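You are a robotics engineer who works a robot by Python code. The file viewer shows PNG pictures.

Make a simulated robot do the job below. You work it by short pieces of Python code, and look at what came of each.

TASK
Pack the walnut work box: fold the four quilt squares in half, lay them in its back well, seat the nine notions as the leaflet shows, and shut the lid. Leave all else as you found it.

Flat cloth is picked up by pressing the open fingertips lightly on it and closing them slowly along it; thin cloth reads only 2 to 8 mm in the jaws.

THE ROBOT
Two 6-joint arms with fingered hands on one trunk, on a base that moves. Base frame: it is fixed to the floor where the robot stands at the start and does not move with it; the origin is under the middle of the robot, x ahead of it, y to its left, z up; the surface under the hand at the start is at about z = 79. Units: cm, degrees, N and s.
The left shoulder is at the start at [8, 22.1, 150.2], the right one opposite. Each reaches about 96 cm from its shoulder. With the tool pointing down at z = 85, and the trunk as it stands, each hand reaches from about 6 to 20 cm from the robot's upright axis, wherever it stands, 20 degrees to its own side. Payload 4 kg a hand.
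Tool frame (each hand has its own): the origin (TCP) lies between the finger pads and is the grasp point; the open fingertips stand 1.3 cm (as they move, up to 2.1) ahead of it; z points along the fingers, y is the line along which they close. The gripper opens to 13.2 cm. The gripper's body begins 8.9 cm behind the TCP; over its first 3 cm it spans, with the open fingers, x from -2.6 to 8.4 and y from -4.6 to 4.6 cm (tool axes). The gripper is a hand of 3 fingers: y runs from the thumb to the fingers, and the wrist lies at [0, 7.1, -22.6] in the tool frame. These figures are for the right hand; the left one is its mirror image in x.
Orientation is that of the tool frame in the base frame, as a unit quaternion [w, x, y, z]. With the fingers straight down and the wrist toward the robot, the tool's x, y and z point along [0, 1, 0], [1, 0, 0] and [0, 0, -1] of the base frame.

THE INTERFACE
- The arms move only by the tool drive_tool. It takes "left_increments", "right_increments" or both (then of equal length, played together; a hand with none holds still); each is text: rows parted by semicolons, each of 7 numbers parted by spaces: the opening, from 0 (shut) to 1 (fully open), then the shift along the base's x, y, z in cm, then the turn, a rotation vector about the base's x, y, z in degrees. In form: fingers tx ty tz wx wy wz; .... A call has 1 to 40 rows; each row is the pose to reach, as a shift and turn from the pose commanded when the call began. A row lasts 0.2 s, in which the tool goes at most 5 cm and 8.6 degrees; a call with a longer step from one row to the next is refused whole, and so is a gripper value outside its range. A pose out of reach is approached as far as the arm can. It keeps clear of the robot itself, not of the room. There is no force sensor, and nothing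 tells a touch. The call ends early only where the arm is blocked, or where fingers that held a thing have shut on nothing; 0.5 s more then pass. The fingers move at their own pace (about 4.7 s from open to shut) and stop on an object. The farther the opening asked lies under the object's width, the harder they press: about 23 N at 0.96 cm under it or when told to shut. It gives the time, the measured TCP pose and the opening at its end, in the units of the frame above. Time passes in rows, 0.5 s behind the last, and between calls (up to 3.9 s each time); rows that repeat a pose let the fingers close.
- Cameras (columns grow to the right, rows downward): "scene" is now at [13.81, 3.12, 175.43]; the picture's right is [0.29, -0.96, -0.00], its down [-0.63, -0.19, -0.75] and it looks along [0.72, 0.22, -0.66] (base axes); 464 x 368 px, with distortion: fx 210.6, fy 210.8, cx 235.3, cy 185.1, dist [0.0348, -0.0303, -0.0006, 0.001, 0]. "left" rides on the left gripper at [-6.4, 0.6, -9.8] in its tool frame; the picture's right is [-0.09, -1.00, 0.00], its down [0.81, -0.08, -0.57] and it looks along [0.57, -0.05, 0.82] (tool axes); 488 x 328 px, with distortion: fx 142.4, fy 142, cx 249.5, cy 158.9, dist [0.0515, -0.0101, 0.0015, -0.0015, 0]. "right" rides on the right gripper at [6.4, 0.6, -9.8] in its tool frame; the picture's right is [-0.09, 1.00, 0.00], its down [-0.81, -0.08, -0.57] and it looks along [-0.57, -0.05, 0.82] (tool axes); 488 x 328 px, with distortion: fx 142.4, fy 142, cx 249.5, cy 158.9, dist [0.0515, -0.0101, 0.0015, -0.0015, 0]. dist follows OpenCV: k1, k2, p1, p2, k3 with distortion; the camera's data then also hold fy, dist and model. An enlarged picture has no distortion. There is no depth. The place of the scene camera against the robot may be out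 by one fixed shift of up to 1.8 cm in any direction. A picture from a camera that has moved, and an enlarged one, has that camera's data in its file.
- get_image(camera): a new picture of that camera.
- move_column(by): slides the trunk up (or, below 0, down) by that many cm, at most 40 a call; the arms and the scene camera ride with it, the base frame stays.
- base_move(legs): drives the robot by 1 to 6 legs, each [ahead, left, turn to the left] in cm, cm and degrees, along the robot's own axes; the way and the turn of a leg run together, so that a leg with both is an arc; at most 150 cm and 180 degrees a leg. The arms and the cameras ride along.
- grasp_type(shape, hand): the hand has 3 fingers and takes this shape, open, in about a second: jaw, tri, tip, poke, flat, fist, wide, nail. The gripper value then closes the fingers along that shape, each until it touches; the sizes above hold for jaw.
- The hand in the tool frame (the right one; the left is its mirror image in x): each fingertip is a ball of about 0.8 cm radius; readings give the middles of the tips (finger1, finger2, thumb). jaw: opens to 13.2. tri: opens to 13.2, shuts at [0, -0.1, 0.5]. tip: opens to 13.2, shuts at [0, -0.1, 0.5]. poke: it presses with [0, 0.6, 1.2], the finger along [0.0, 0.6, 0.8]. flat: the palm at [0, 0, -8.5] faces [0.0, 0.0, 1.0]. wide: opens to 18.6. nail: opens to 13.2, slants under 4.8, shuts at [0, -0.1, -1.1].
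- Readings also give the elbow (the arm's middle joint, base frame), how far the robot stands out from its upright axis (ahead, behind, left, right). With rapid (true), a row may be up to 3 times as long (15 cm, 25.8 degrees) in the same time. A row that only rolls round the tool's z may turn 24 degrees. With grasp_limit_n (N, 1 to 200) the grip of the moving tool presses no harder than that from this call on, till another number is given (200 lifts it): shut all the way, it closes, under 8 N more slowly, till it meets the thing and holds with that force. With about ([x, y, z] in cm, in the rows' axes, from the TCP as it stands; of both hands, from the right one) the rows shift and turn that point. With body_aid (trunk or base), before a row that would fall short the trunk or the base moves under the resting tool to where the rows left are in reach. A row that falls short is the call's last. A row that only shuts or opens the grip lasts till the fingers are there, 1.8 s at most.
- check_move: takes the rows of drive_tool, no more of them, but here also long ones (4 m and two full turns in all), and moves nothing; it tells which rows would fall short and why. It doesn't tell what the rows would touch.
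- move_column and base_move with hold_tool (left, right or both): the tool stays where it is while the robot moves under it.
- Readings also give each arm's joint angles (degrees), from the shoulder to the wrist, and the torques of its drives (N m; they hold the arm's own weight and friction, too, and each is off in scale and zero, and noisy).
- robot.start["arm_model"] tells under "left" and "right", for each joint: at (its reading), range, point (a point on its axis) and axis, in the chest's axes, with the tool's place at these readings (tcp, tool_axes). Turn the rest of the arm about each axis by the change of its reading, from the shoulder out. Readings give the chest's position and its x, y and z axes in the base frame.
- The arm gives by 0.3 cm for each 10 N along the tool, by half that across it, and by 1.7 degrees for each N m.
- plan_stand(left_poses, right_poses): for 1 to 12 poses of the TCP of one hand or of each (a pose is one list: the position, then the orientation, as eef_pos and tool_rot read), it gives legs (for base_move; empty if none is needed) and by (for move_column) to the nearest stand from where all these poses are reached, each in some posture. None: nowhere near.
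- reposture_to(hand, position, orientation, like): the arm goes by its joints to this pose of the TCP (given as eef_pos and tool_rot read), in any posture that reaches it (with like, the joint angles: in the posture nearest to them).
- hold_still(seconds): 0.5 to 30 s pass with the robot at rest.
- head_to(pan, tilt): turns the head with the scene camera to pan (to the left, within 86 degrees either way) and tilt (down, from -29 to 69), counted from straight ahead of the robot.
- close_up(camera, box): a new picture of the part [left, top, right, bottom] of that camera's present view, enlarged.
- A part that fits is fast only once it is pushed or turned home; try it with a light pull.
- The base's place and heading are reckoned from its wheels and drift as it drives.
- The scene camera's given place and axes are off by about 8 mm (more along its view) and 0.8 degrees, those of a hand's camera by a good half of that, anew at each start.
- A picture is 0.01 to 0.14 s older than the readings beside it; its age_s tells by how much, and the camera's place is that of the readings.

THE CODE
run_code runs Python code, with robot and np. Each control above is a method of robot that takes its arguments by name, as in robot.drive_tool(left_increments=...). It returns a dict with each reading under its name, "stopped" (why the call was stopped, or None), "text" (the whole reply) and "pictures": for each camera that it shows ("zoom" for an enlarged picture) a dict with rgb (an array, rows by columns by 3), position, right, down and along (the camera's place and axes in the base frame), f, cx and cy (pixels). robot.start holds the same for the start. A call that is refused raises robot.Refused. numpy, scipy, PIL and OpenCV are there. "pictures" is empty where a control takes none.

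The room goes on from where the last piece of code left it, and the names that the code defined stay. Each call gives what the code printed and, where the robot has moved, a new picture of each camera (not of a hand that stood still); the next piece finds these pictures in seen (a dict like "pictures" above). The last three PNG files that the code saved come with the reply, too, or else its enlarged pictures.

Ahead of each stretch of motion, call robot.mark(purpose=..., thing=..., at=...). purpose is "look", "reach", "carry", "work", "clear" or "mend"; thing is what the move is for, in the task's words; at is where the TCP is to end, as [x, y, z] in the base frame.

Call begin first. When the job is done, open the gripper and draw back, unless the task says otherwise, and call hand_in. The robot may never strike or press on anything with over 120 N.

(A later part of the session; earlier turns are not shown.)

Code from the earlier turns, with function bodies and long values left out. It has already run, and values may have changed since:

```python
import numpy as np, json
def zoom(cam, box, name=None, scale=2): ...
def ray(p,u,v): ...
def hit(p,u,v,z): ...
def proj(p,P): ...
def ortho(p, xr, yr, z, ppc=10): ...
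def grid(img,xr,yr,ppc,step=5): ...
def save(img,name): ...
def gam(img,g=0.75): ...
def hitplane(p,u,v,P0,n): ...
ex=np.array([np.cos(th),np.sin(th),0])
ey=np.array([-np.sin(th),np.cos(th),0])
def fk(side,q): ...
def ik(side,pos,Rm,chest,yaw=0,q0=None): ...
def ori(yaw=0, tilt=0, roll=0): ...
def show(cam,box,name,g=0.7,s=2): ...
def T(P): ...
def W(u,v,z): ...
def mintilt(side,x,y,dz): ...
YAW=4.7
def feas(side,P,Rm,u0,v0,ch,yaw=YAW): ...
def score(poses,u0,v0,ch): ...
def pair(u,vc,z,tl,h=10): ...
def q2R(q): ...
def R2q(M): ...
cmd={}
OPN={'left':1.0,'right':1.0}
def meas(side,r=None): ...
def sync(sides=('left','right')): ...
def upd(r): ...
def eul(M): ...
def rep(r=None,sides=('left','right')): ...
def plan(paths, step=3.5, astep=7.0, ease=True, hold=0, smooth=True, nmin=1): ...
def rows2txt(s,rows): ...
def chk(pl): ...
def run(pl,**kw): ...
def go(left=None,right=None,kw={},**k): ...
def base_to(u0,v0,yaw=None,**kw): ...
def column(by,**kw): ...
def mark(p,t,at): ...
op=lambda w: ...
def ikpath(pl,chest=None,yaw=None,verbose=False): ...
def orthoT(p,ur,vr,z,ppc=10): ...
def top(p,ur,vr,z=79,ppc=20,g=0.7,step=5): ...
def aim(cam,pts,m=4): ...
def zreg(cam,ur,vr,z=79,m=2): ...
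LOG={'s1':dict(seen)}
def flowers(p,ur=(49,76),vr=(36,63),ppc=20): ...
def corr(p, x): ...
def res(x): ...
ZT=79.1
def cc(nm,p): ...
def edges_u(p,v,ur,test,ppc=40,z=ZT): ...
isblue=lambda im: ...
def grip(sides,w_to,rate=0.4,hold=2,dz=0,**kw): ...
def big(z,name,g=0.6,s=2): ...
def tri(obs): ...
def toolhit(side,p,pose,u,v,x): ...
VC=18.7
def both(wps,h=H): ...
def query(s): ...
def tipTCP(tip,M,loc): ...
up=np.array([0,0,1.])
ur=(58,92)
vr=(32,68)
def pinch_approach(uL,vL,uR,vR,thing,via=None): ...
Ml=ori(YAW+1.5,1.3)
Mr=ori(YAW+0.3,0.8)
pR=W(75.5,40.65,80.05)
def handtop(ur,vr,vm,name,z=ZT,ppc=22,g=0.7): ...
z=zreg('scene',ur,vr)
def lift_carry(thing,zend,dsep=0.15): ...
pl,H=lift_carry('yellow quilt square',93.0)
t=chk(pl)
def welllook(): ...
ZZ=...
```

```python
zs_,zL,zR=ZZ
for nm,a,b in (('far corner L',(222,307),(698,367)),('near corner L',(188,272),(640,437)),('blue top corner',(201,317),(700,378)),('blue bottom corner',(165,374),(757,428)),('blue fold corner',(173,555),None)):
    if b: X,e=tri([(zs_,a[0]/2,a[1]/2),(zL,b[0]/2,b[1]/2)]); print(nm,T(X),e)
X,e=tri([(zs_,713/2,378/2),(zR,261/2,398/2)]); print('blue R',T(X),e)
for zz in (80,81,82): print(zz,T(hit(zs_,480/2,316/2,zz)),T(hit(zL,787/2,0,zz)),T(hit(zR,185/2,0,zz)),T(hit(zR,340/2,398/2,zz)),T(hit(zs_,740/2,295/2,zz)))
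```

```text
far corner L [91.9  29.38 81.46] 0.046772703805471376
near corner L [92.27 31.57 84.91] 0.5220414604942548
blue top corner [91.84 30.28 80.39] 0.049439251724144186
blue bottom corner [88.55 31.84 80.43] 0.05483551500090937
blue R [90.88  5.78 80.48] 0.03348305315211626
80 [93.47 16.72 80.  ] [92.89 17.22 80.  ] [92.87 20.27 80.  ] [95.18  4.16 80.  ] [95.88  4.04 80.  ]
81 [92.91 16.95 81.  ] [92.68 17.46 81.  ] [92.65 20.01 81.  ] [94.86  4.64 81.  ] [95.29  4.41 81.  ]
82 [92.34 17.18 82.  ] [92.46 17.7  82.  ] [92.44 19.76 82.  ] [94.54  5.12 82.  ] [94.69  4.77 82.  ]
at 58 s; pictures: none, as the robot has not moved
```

```python
def lay(vc,h,dz=0,u0=93.5,uend=81.9):
    return plan(both([(u0,vc,92.0+dz,31,None),(91.3,vc,90.6+dz,28,None),(88.3,vc,88.4+dz,24,None),(85,vc,85.5+dz,18,None),(82.9,vc,83.6+dz,14,None),(uend,vc,82.9+dz,12,None)],h),step=[0.8,1.2,1.3,1.3,1.1,0.7])
pl=lay(19.2,H)
_=ikpath(pl); t=chk(pl); print(len(pl['left']),t)
if 'fall short' not in t:
    mark('carry','yellow quilt square',pl['left'][-1][0])
    r=run(pl); rep(); ZZ=welllook()
```

```text
left maxerr 0.00 rows bad [] pitch -92.3 -89.7 elbow min 29.3 last [-32.65  36.1    0.    29.3   14.87 -89.69  29.55]
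right maxerr 0.00 rows bad [] pitch -106.4 -100.5 elbow min 62.8 last [   6.8    15.53    0.     62.81   -3.45 -106.36   -7.15]
16 every row is in reach
left fingertips at the last pose, as now bent (base frame): [[79.9, 34.8, 82.6], [79.6, 37.2, 82.7], [78.6, 35.9, 82.8]]
right fingertips at the last pose, as now bent (base frame): [[81.3, 17.0, 82.7], [81.4, 14.6, 82.7], [80.3, 15.7, 82.7]]
t 61.3 stopped None base [26.77, 39.49, 4.5] chest [27.34, 39.29, 151.96]
left uvz [81.81 29.1  82.71] yaw/tilt/roll [ 4.8 12.1 -0.1] w 0.9 err [-0.08 -0.19 -0.19] q [-33.3, 35.3, 0.0, 31.2, 14.9, -90.1, 30.2] tau [1.39, 14.76, 1.37, 4.72, 0.17, -0.3, 0.29] tips [[-1.21, 0.62, 0.32], [1.24, 0.61, 0.21], [0.05, -0.54, -0.13]]
right uvz [81.76  8.98 82.84] yaw/tilt/roll [ 4.64 12.1  -0.08] w 0.48 err [-0.13 -0.14 -0.06] q [7.4, 14.4, 0.0, 64.9, -3.7, -106.8, -7.5] tau [-0.96, 13.88, -0.22, 6.41, -0.44, -0.12, 0.36] tips [[1.2, 0.65, 0.24], [-1.27, 0.46, 0.33], [-0.01, -0.47, 0.11]]
at 62 s; pictures: scene, right, left, a.png, b.png, c.png
```

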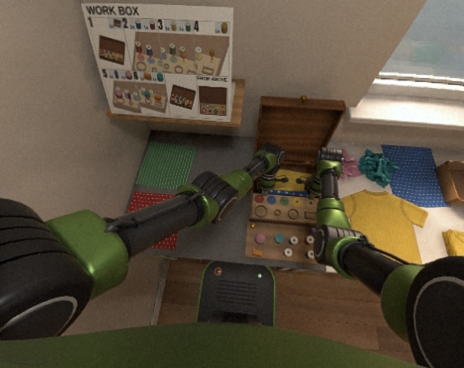

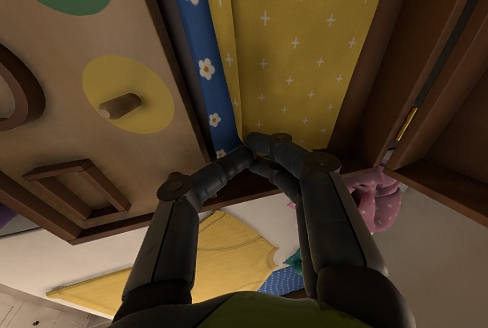

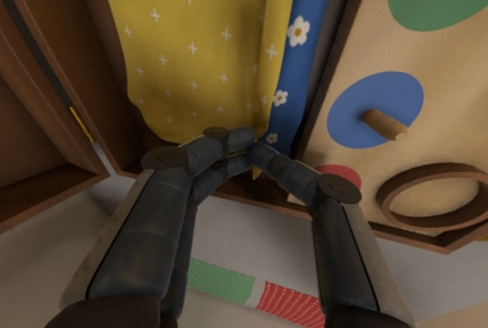

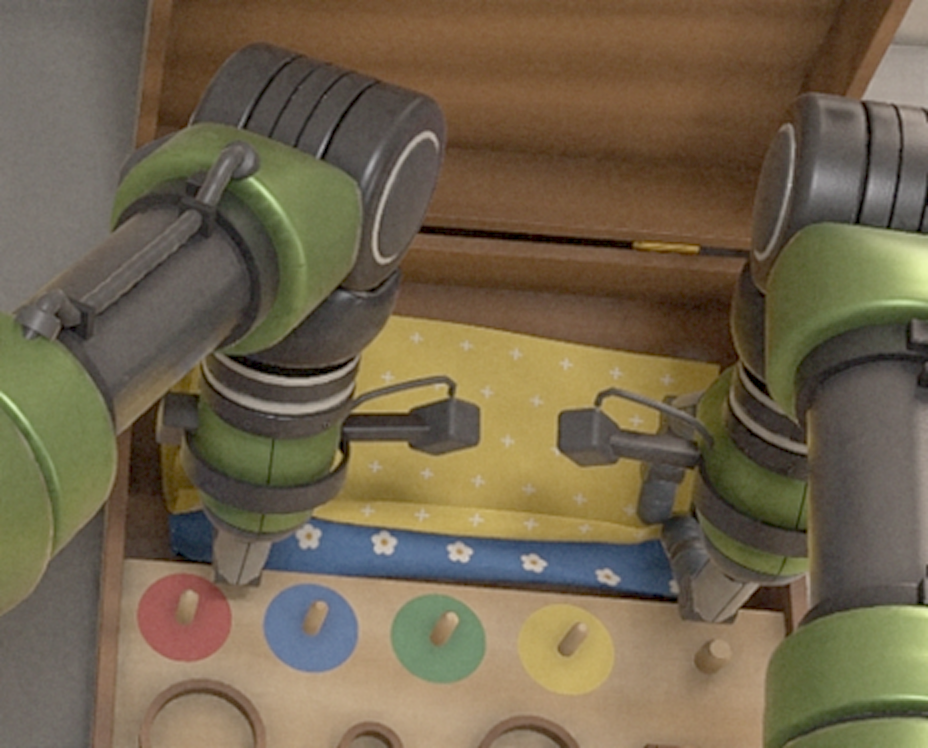

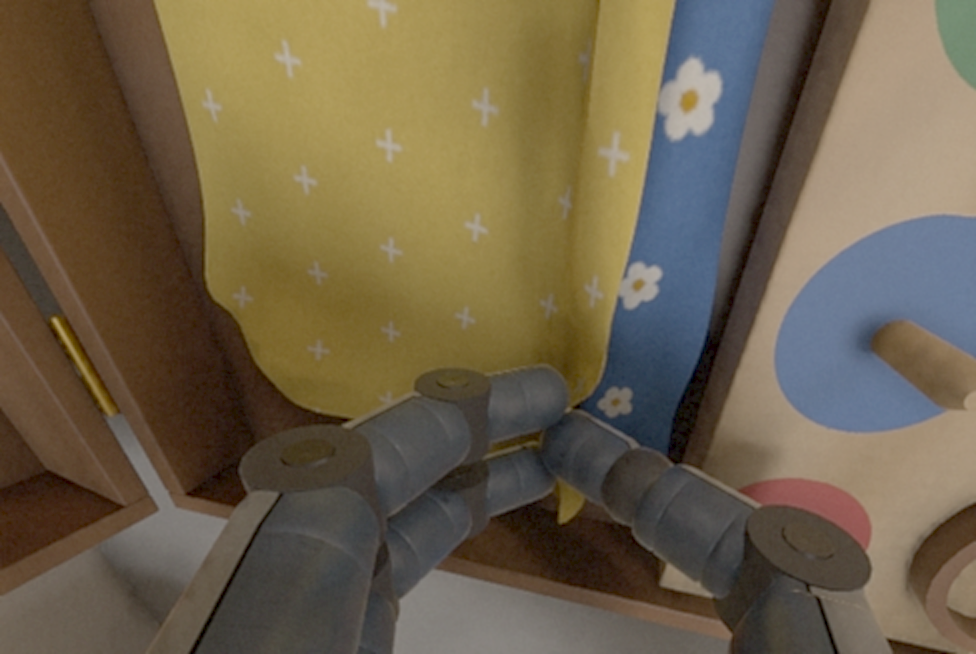

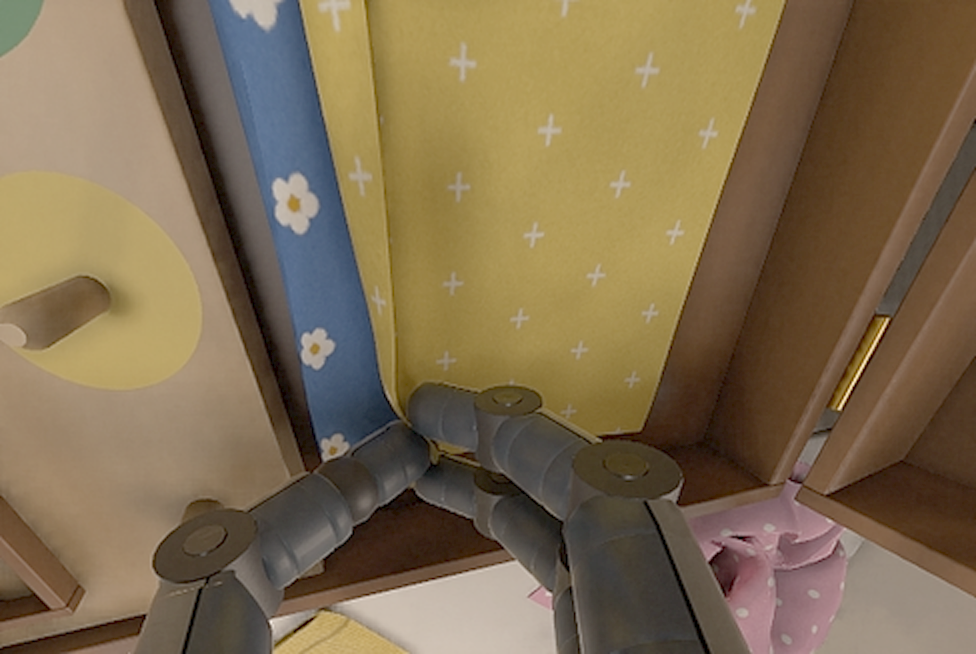

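```python
handtop((76,98),(1,36),19,'a.png',80.9,30,0.5)
show('left',[105,60,215,160],'b.png',0.45,2.2);
```

```text
at 62 s; pictures: a.png, b.png
```

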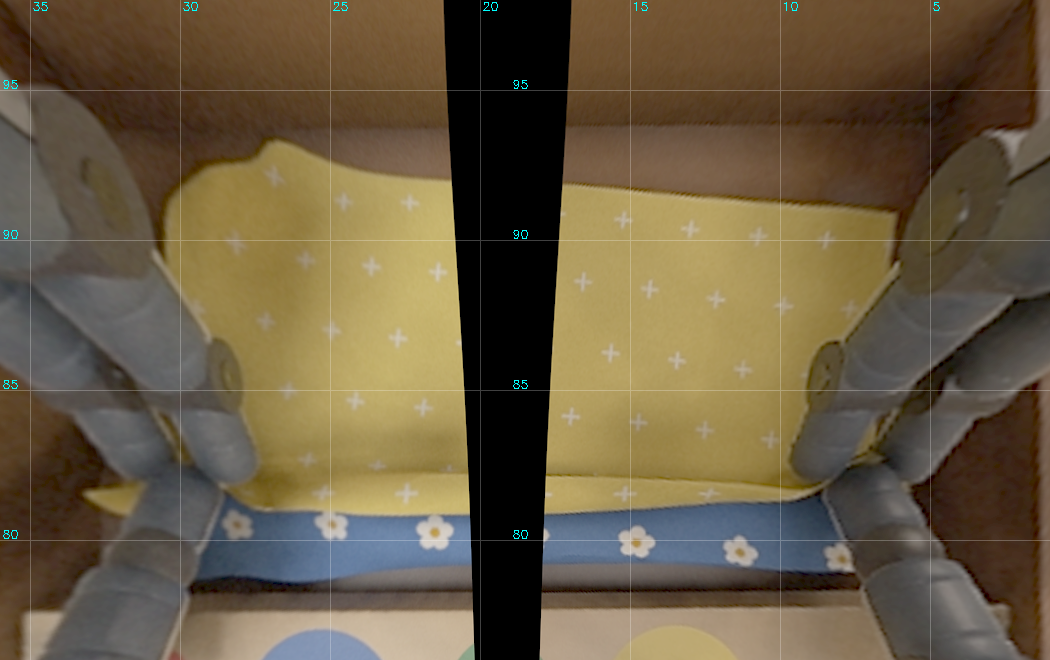

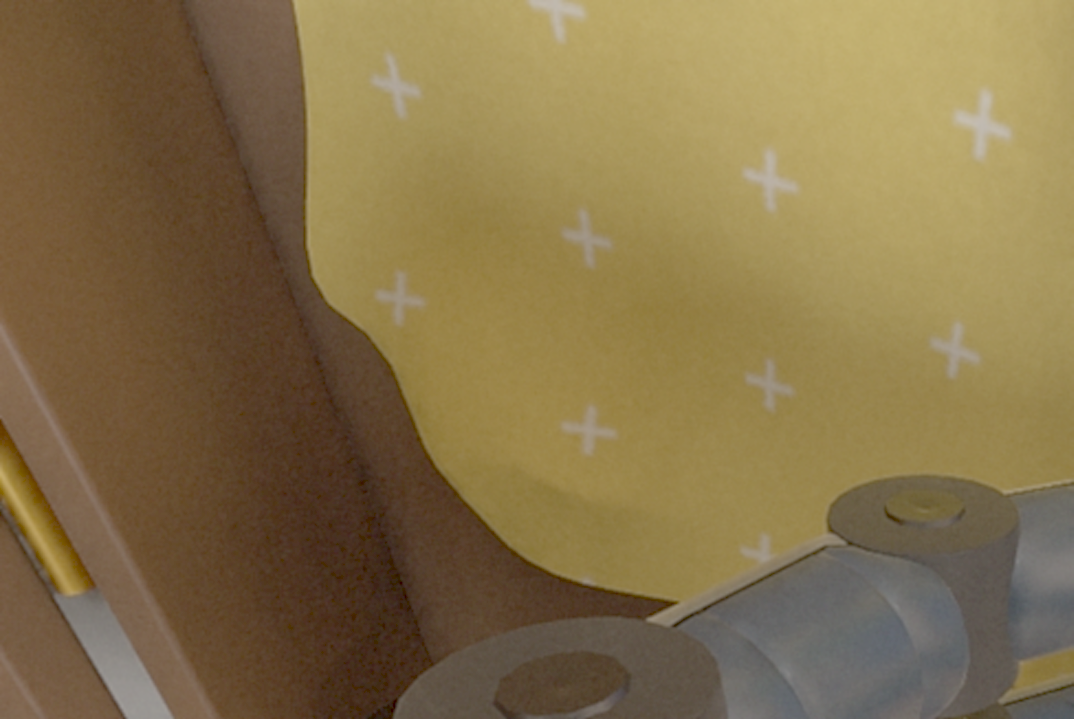

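```python
mark('carry','yellow quilt square',W(80.4,29.3,84.7))
r=go(left=[(W(80.4,29.2,84.7),ori(YAW,14),None)],right=[(W(81.6,9.1,83.2),None,None)],step=0.7); rep()
handtop((76,98),(1,36),19,'a.png',80.9,30,0.5)
show('left',[105,60,215,160],'b.png',0.45,2.2);
```

```text
t 62.9 stopped None base [26.77, 39.49, 4.5] chest [27.32, 39.3, 151.96]
left uvz [80.3  29.06 84.59] yaw/tilt/roll [ 4.83 13.66  0.08] w 0.9 err [-0.09 -0.15 -0.11] q [-34.7, 27.4, 0.0, 48.3, 14.7, -97.5, 33.8] tau [1.73, 12.22, 1.45, 5.4, 0.07, -0.5, 0.34] tips [[-1.21, 0.62, 0.32], [1.14, 0.62, 0.31], [0.05, -0.54, -0.13]]
right uvz [81.46  8.99 83.14] yaw/tilt/roll [ 4.8 12.1 -0.1] w 0.48 err [-0.13 -0.13 -0.06] q [7.5, 13.8, 0.0, 66.3, -3.7, -107.6, -7.7] tau [-0.02, 12.44, -0.11, 6.77, -0.41, -0.22, 0.31] tips [[1.2, 0.65, 0.24], [-1.27, 0.46, 0.33], [-0.01, -0.47, 0.11]]
at 63 s; pictures: scene, right, left, a.png, b.png
```

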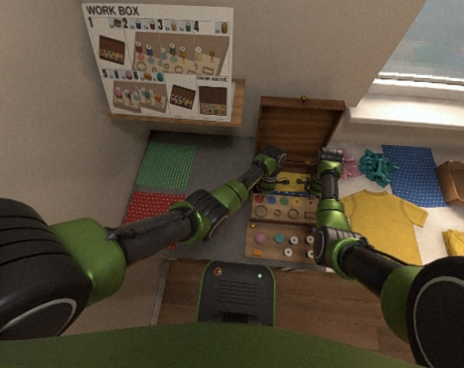

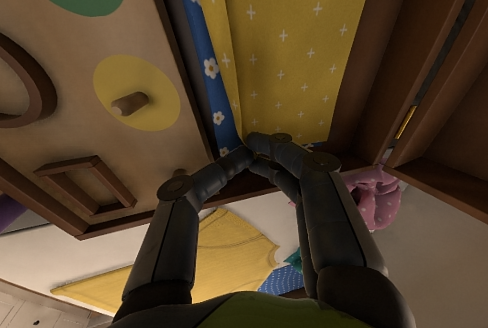

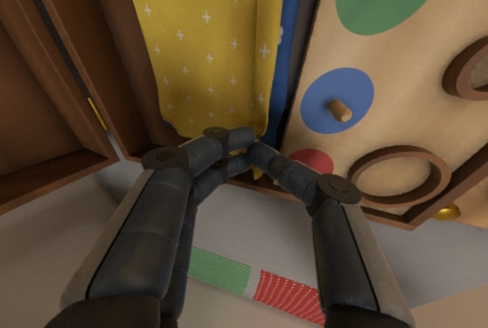

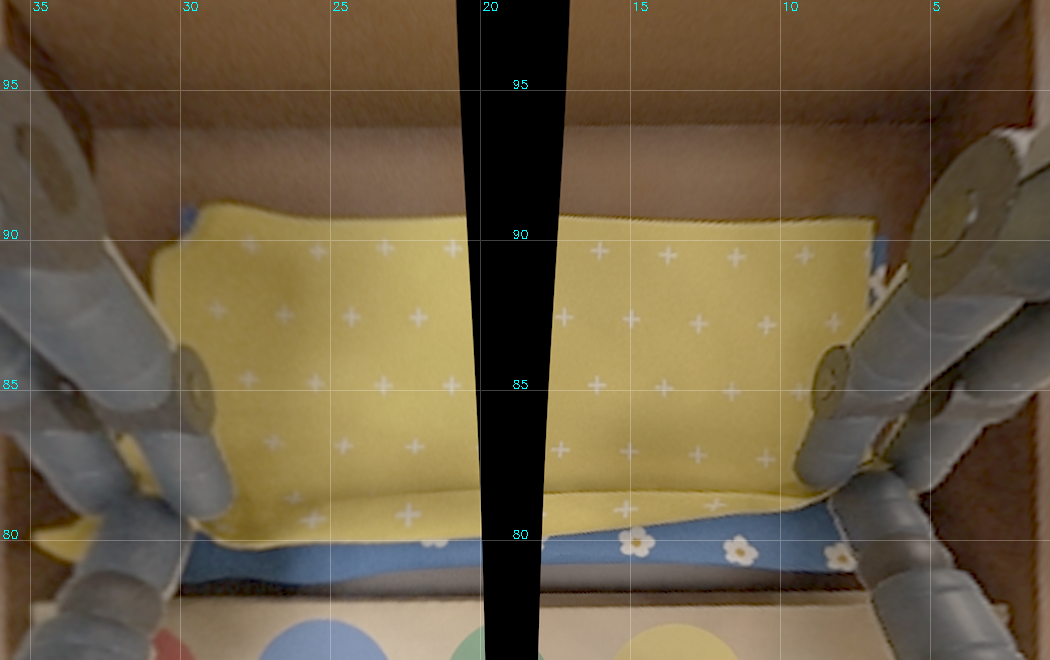

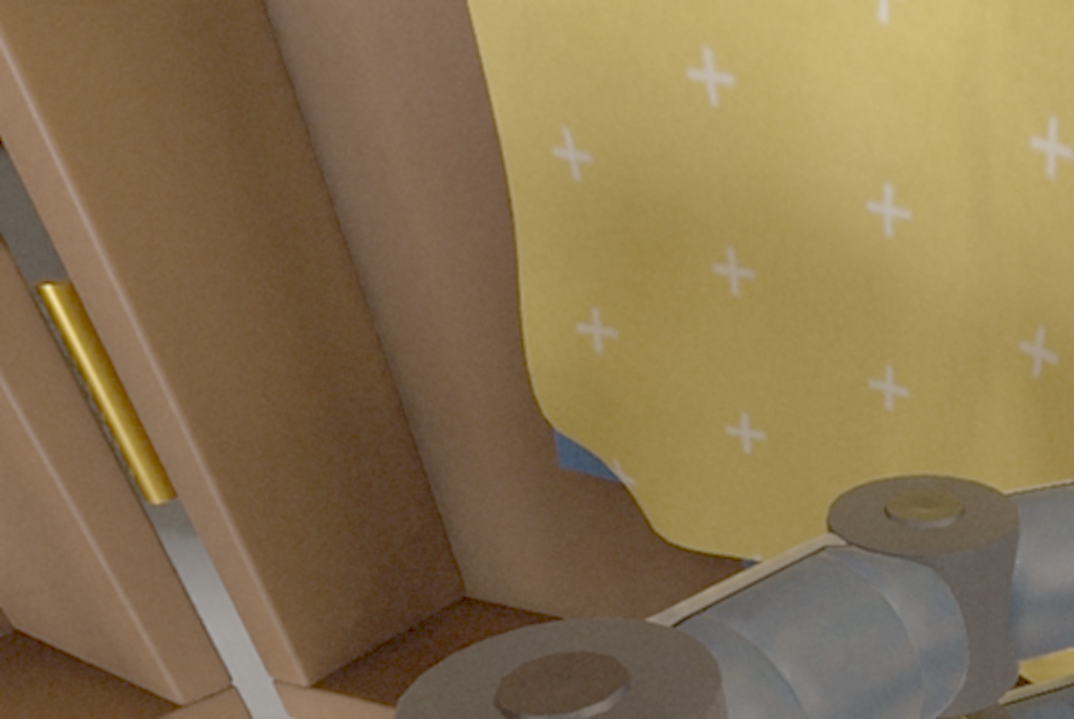

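```python
mark('clear','yellow quilt square',W(80.4,29.3,92))
r=grip(['left','right'],2.0,rate=1.0,hold=2); rep()
pl=plan({'left':[(cmd['left'][0]+2.2*up,None,None),(W(80,30.5,92),ori(YAW,26),op(4.5))],'right':[(cmd['right'][0]+2.6*up,ori(YAW,16),None),(W(80,11,92),ori(YAW,28),op(4.5))]},step=[1.1,2.5])
_=ikpath(pl); r=run(pl); rep()
handtop((76,98),(1,36),19,'a.png',80.9,30,0.5)
z=zreg('scene',(46,106),(60,94)); save(top(cc('scene',z),(46,106),(60,94),ZT,15),'b.png')
for ch in (153,153.5,154):
    print(ch,[(u,round(score(pair(u,50.7,80.2,1),30,37,ch))) for u in (62,64,66,68,70,72,74)], 'lay',round(score(pair(93,19,95,33)+pair(81.5,19,83.5,13),30,37,ch)),
      'drag',[round(score([('left',W(u,v,80.2),ori(YAW,0))],30,37,ch)) for u,v in ((63,67.3),(64,60),(66,50),(67,41))])
```

```text
t 65.3 stopped None base [26.77, 39.49, 4.5] chest [27.33, 39.31, 151.96]
left uvz [80.28 29.25 84.61] yaw/tilt/roll [ 4.83 13.66  0.08] w 1.98 err [-0.13  0.04 -0.09] q [-34.5, 27.2, 0.0, 48.8, 14.6, -97.7, 33.8] tau [1.48, 13.02, 1.44, 6.01, 0.35, -0.23, 0.04] tips [[-1.19, 1.84, 0.5], [1.32, 1.79, 0.43], [-0.03, -1.86, 0.37]]
right uvz [81.42  9.11 83.14] yaw/tilt/roll [ 4.65 12.11  0.08] w 1.98 err [-0.18 -0.01 -0.06] q [7.3, 13.7, 0.0, 66.4, -3.6, -107.7, -7.5] tau [-0.72, 12.51, -0.87, 6.69, 0.11, -0.22, 0.08] tips [[1.21, 1.82, 0.57], [-1.21, 1.88, 0.51], [0.0, -1.89, 0.38]]
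left maxerr 0.00 rows bad [] pitch -105.1 -97.6 elbow min 48.3 last [ -36.37   15.06    0.     78.69    8.73 -105.09   38.01]
right maxerr 0.00 rows bad [] pitch -109.5 -107.2 elbow min 65.7 last [   5.55   -0.46    0.     97.82   -1.3  -109.52   -6.06]
t 67.3 stopped None base [26.77, 39.49, 4.5] chest [27.27, 39.31, 151.96]
left uvz [79.87 30.58 91.91] yaw/tilt/roll [ 4.86 25.76 -0.2 ] w 4.42 err [-0.13  0.07 -0.09] q [-36.8, 14.7, 0.0, 79.6, 8.9, -105.4, 38.3] tau [0.65, 10.17, 1.6, 6.54, 0.27, -0.04, 0.13] tips [[-1.27, 3.03, 0.46], [1.22, 3.01, 0.53], [0.02, -3.09, 0.39]]
right uvz [79.86 11.   92.  ] yaw/tilt/roll [ 4.66 27.76 -0.07] w 4.42 err [-0.14 -0.01  0.  ] q [6.0, -1.1, 0.0, 99.1, -1.4, -109.9, -6.3] tau [0.06, 9.17, -1.2, 6.67, 0.22, -0.09, 0.26] tips [[1.23, 3.09, 0.49], [-1.22, 3.05, 0.53], [0.03, -3.06, 0.36]]
153 [(62, 1), (64, 1), (66, 1), (68, 2), (70, 2), (72, 3), (74, 4)] lay 10 drag [1, 0, 2, 6]
153.5 [(62, 2), (64, 2), (66, 2), (68, 2), (70, 3), (72, 4), (74, 5)] lay 11 drag [2, 1, 3, 7]
154 [(62, 3), (64, 3), (66, 3), (68, 3), (70, 4), (72, 5), (74, 6)] lay 5 drag [3, 2, 4, 8]
at 67 s; pictures: scene, right, left, a.png, b.png
```

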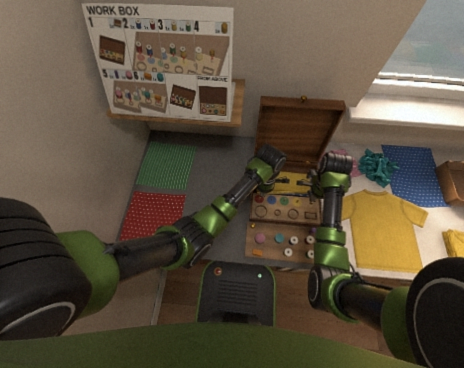

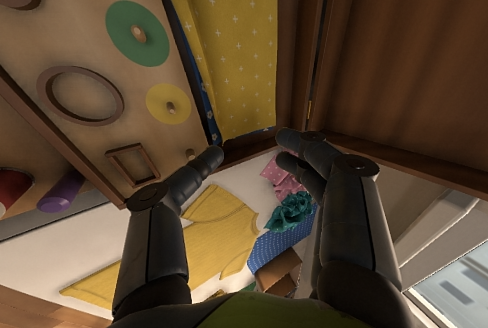

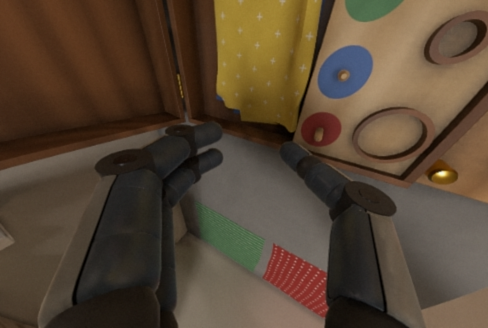

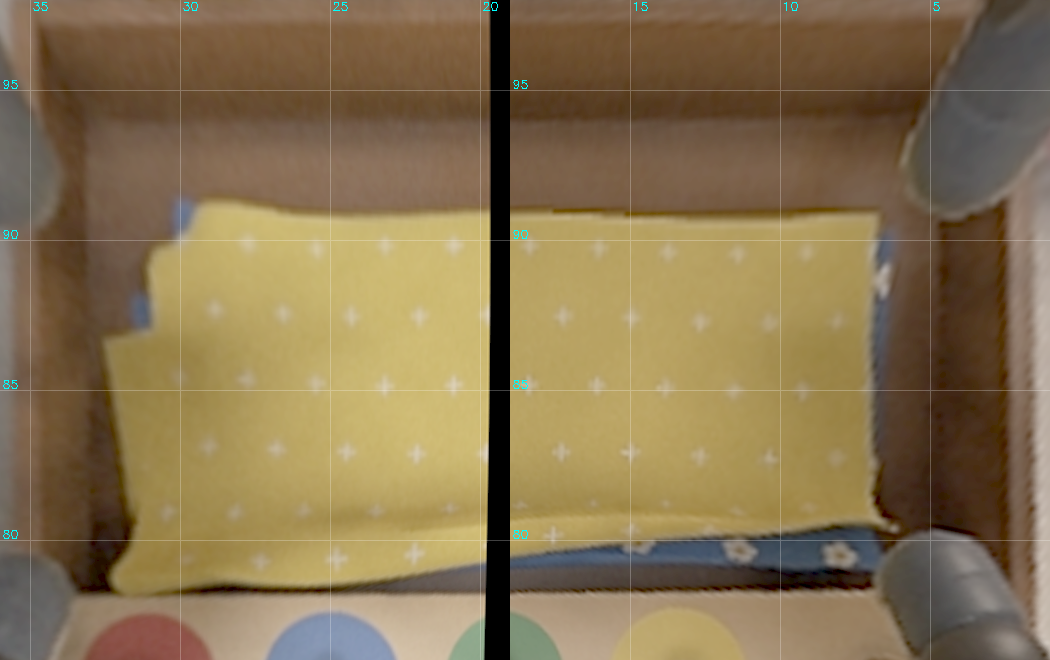

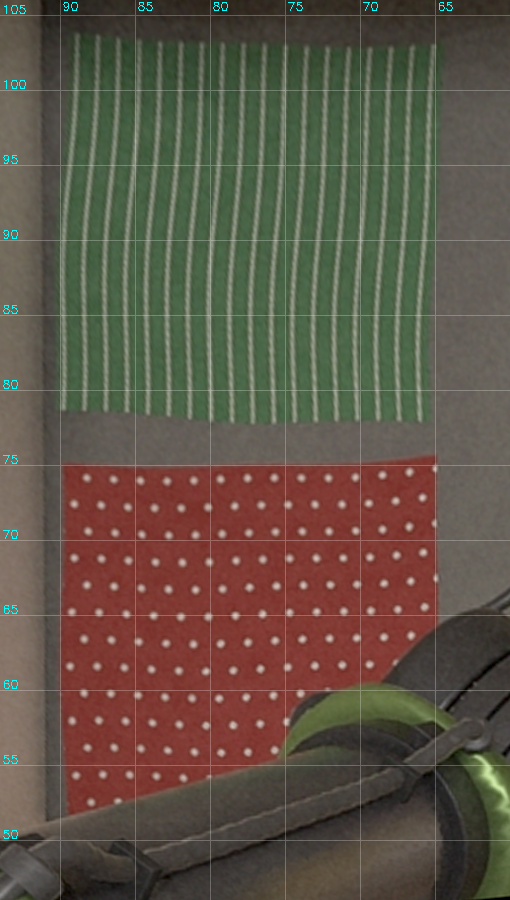

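```python
LOG['s6']=dict(seen)
zL=cc('left',show('left',[200,70,320,150],'a.png',0.45,2.2))
zs_=cc('scene',big(aim('scene',[W(u,v,zz) for u in (76,96) for v in (22,36) for zz in (79,84)]),'b.png',0.5))
show('right',[170,60,300,150],'c.png',0.45,2.2);
```

```text
at 67 s; pictures: a.png, b.png, c.png
```

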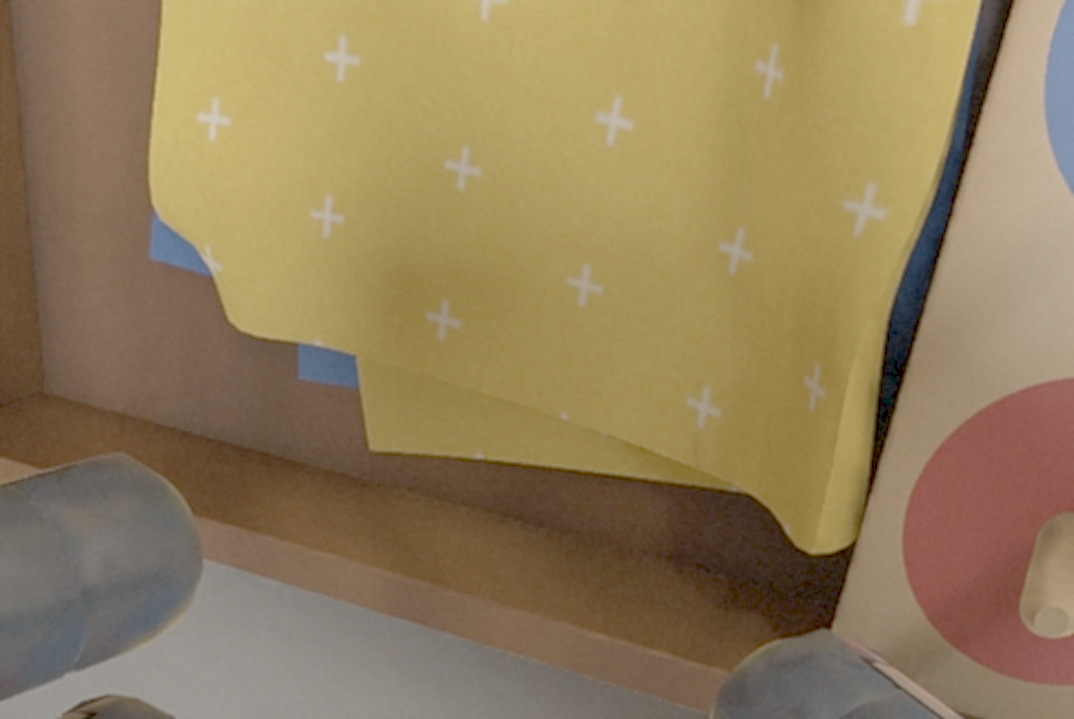

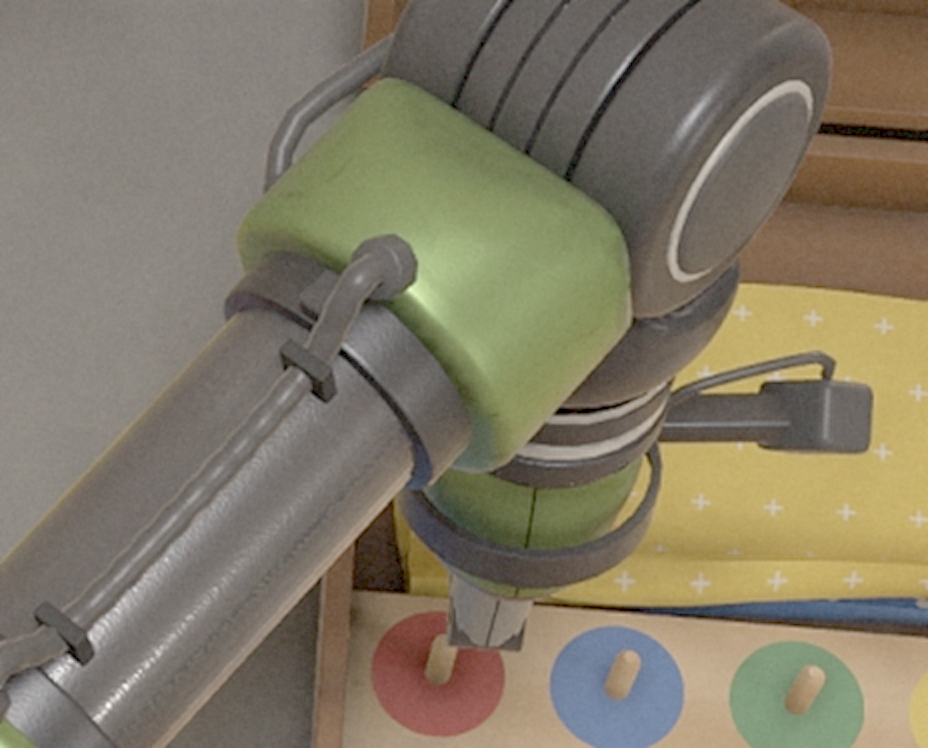

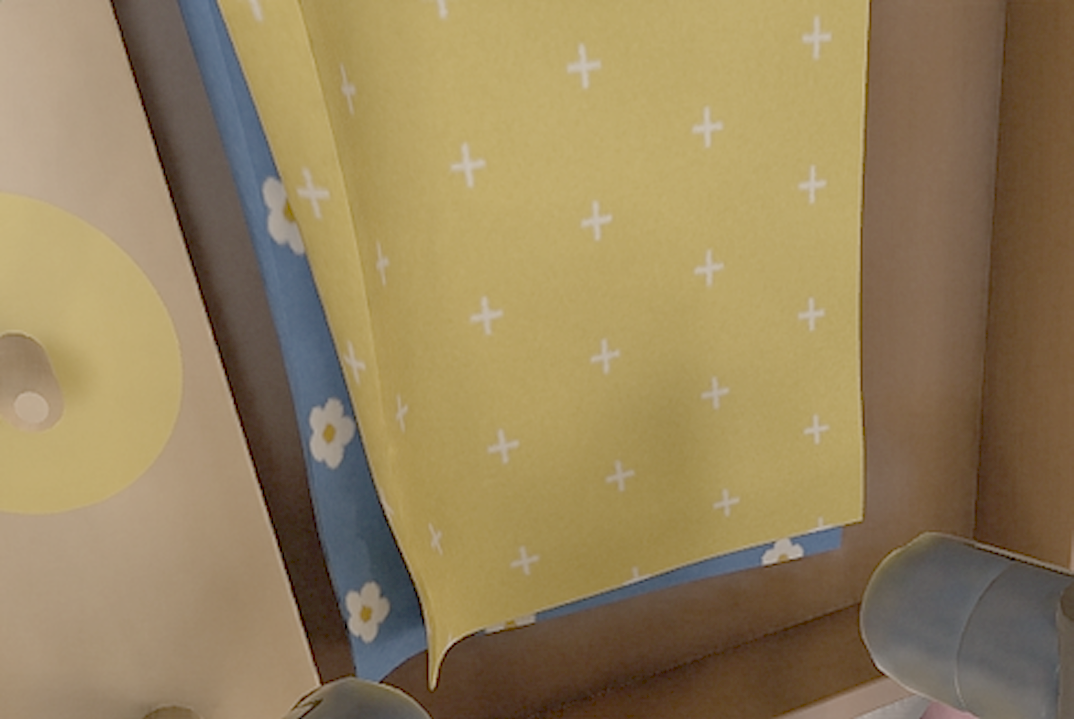

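```python
for a in ((369,450),(358,355),(480,459),(480,385),(600,472),(600,435),(298,378),(150,258),(815,553),(45,393),(400,485)):
    print(a,[T(hit(zL,a[0]/2.2,a[1]/2.2,zz)) for zz in (80.0,80.6,81.2)])
M35=ori(YAW,34); tip=W(85.6,31.85,81.5); p1=tipTCP(tip,M35,[0,-3.1,0.4])
pl=plan({'left':[(p1+3*up-0.6*ex,M35,None),(p1+0.7*up,M35,None),(p1-0.2*up,M35,None),(p1-0.2*up+3*ex-0.3*ey,M35,None)]},step=[2.5,1.2,0.4,0.7])
_=ikpath(pl); print(chk(pl))
```

```text
(369, 450) [array([87.07, 32.94, 80.  ]), array([86.76, 32.69, 80.6 ]), array([86.45, 32.44, 81.2 ])]
(358, 355) [array([87.41, 31.27, 80.  ]), array([87.09, 31.07, 80.6 ]), array([86.76, 30.87, 81.2 ])]
(480, 459) [array([84.84, 32.56, 80.  ]), array([84.59, 32.32, 80.6 ]), array([84.34, 32.08, 81.2 ])]
(480, 385) [array([84.99, 31.27, 80.  ]), array([84.74, 31.07, 80.6 ]), array([84.49, 30.87, 81.2 ])]
(600, 472) [array([82.6 , 32.23, 80.  ]), array([82.42, 32.  , 80.6 ]), array([82.23, 31.77, 81.2 ])]
(600, 435) [array([82.71, 31.61, 80.  ]), array([82.52, 31.4 , 80.6 ]), array([82.34, 31.18, 81.2 ])]
(298, 378) [array([88.64, 31.95, 80.  ]), array([88.28, 31.73, 80.6 ]), array([87.92, 31.51, 81.2 ])]
(150, 258) [array([91.89, 30.44, 80.  ]), array([91.43, 30.26, 80.6 ]), array([90.98, 30.08, 81.2 ])]
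(815, 553) [array([78.75, 32.64, 80.  ]), array([78.68, 32.4 , 80.6 ]), array([78.61, 32.16, 81.2 ])]
(45, 393) [array([94.67, 33.59, 80.  ]), array([94.14, 33.32, 80.6 ]), array([93.6 , 33.05, 81.2 ])]
(400, 485) [array([86.38, 33.45, 80.  ]), array([86.09, 33.18, 80.6 ]), array([85.79, 32.91, 81.2 ])]
left maxerr 0.00 rows bad [] pitch -102.5 -72.5 elbow min 34.0 last [-30.53  33.07   0.    34.02   3.34 -72.48  29.58]
every row is in reach
left fingertips at the last pose, as now bent (base frame): [[90.8, 37.9, 84.5], [90.6, 40.3, 84.5], [85.6, 38.7, 81.2]]
at 67 s; pictures: scene
```

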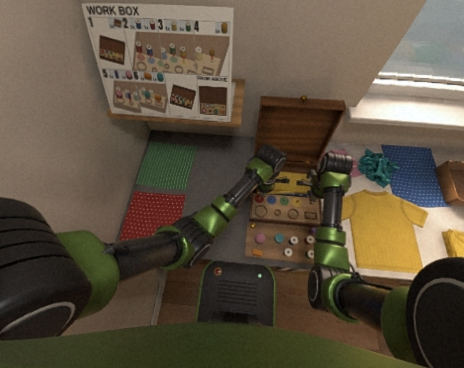

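```python
tip=W(85.9,31.9,81.25); p1=tipTCP(tip,M35,[0,-3.1,0.4])
mark('mend','yellow quilt square (smooth the lower layer)',p1+3*ex)
r=go(left=[(p1+3*up-0.6*ex,M35,None),(p1+0.7*up,M35,None),(p1-0.2*up,M35,None)],step=[2.5,1.2,0.4]); rep(sides=['left'])
show('left',[200,70,340,170],'a.png',0.45,2.2);
```

```text
t 69.8 stopped None base [26.77, 39.49, 4.5] chest [27.25, 39.31, 151.96]
left uvz [88.08 31.94 83.05] yaw/tilt/roll [ 4.79 33.67  0.16] w 4.42 err [-0.17  0.03 -0.07] q [-32.3, 25.5, 0.0, 47.0, 3.3, -77.9, 31.6] tau [1.2, 12.64, 1.37, 5.07, 0.24, 0.14, 0.12] tips [[-1.27, 3.03, 0.46], [1.22, 3.01, 0.53], [0.02, -3.09, 0.39]]
at 70 s; pictures: scene, left, a.png
```

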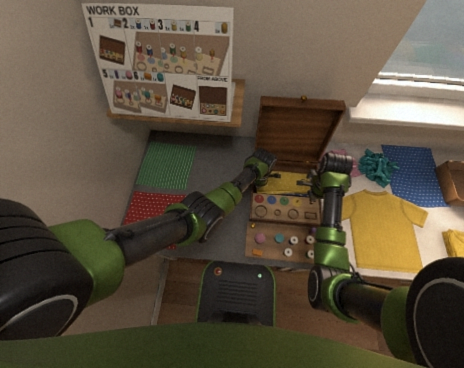

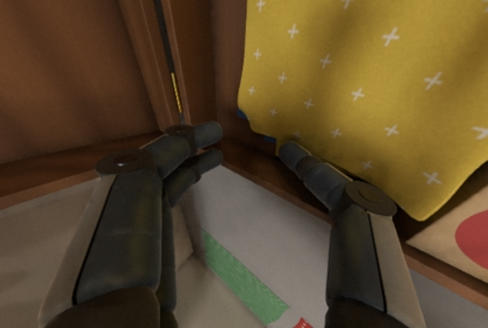

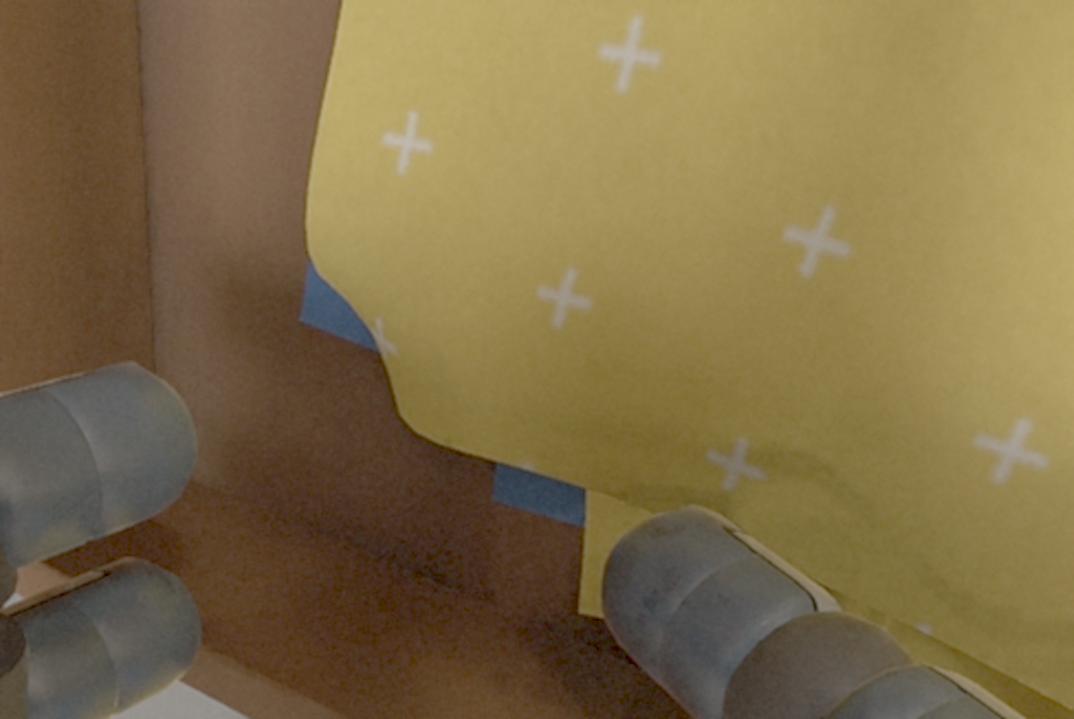

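```python
r=go(left=[(p1-0.6*up,None,None)],step=0.4); rep(sides=['left'])
e=meas('left')[0][2]-cmd['left'][0][2]
dzp=-0.6 if e>0.08 else -0.85
r=go(left=[(p1+dzp*up+0.1*ex,None,None),(p1+dzp*up+3.1*ex-0.3*ey,None,None)],step=[0.3,0.7]); rep(sides=['left'])
show('left',[200,70,420,200],'a.png',0.45,2.2);
save(top(cc('left',robot.get_image(camera='left')['pictures']['left']),(76,98),(19,36),80.7,40,0.5,2),'b.png')
```

```text
t 70.5 stopped None base [26.76, 39.49, 4.6] chest [27.14, 39.32, 151.97]
left uvz [88.02 31.92 82.85] yaw/tilt/roll [ 4.87 33.49  0.14] w 4.45 err [-0.23 -0.    0.13] q [-32.3, 26.0, 0.0, 45.8, 3.4, -77.3, 31.4] tau [1.8, 10.83, 1.55, 3.63, 0.28, 0.23, 0.03] tips [[-1.27, 3.03, 0.46], [1.22, 3.01, 0.53], [-0.02, -2.85, 0.33]]
t 72.2 stopped None base [26.77, 39.49, 4.5] chest [27.1, 39.29, 151.97]
left uvz [91.14 31.55 83.04] yaw/tilt/roll [ 4.77 33.23  0.1 ] w 4.45 err [-0.2  -0.07  0.32] q [-30.7, 34.6, 0.0, 31.4, 3.6, -71.8, 29.5] tau [2.44, 10.44, 1.76, 2.53, 0.12, 0.46, 0.08] tips [[-1.27, 3.03, 0.46], [1.22, 3.01, 0.53], [-0.02, -3.12, 0.43]]
at 72 s; pictures: scene, left, a.png, b.png
```

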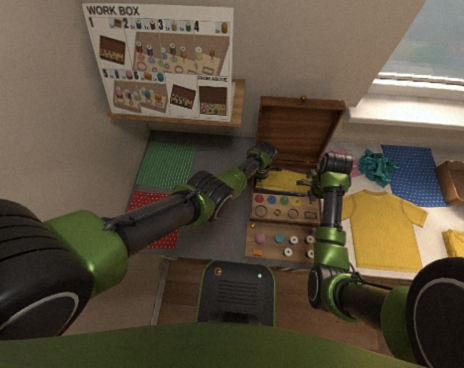

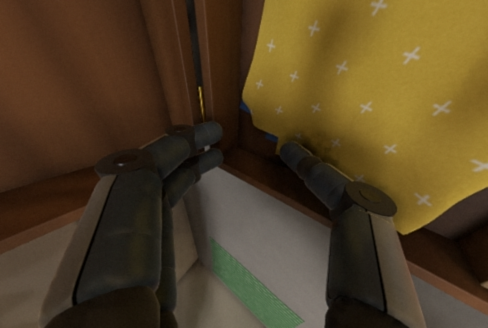

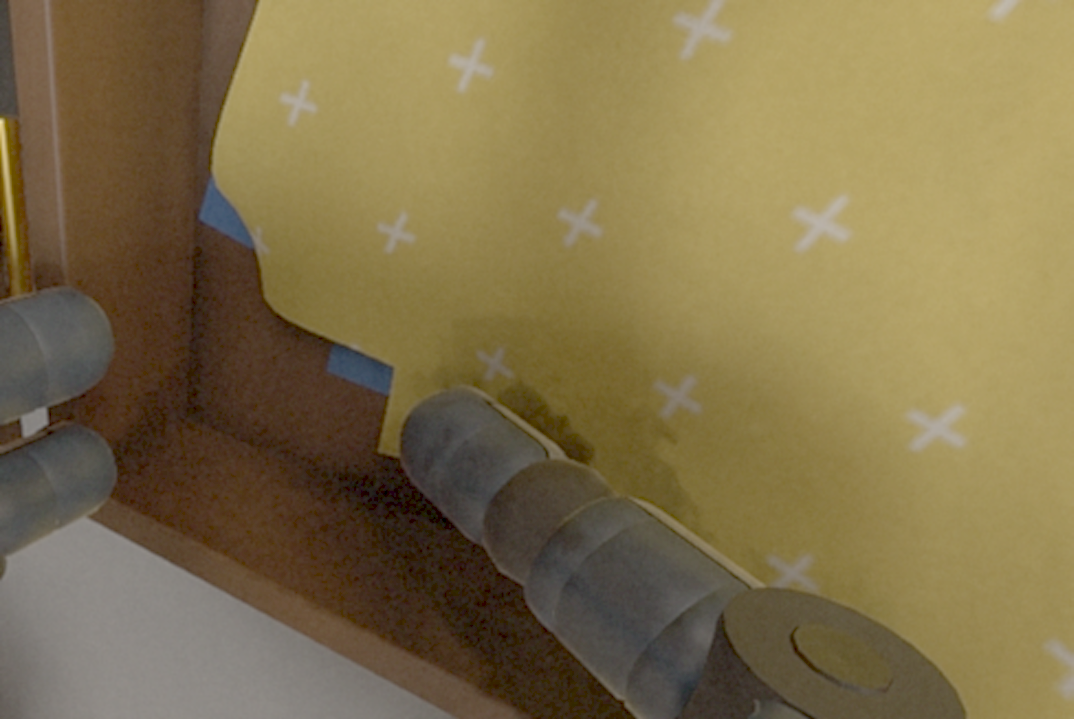

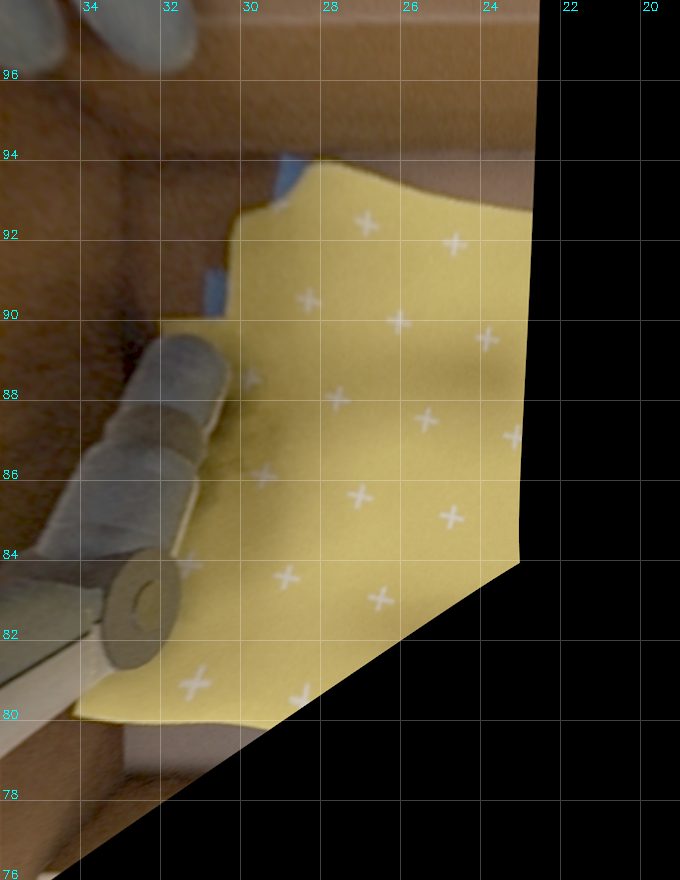

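```python
mark('mend','yellow quilt square (take it by its fold again)',W(81.6,29.3,86.5))
pl=plan({'left':[(cmd['left'][0]+2.8*up-0.3*ey,None,None),(W(86,30,87.3),ori(YAW,24),op(3.6)),(W(81.8,29.2,86.3),ori(YAW,14),op(3.6))],
         'right':[(W(80.3,10.5,90.5),ori(YAW,26),None),(W(81,9.5,88),ori(YAW,19),op(3.0)),(W(81.3,9.1,86.0),ori(YAW,14),op(3.0))]},step=[1.2,2.2,1.8])
_=ikpath(pl); r=run(pl); rep()
zL=cc('left',show('left',[150,20,350,170],'a.png',0.45,2.2)); zR=cc('right',show('right',[150,20,350,170],'b.png',0.45,2.2))
zs_=cc('scene',big(aim('scene',[W(u,v,zz) for u in (76,96) for v in (3,35) for zz in (79,84)]),'c.png',0.5,2.4))
```

```text
left maxerr 0.00 rows bad [] pitch -98.8 -71.0 elbow min 30.6 last [-33.09  29.59   0.    47.13  14.22 -98.82  32.73]
right maxerr 0.00 rows bad [] pitch -111.1 -109.0 elbow min 73.0 last [   7.02   12.11    0.     72.96   -3.42 -111.09   -7.72]
t 74.6 stopped None base [26.76, 39.49, 4.5] chest [27.32, 39.29, 151.96]
left uvz [81.69 29.22 86.17] yaw/tilt/roll [ 4.85 13.91  0.31] w 3.65 err [-0.11  0.02 -0.13] q [-33.8, 28.6, 0.0, 49.2, 14.2, -99.6, 33.6] tau [1.27, 14.35, 1.62, 5.51, 0.48, -0.08, 0.06] tips [[-1.18, 2.47, 0.51], [1.16, 2.48, 0.47], [0.03, -2.7, 0.38]]
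right uvz [81.18  9.08 85.97] yaw/tilt/roll [ 4.74 14.07 -0.01] w 3.01 err [-0.12 -0.03 -0.03] q [7.5, 10.8, 0.0, 75.3, -3.6, -111.8, -8.1] tau [-0.58, 12.57, -0.2, 6.24, 0.03, -0.35, 0.18] tips [[1.24, 2.3, 0.52], [-1.23, 2.37, 0.41], [0.0, -2.38, 0.4]]
at 75 s; pictures: scene, right, left, a.png, b.png, c.png
```

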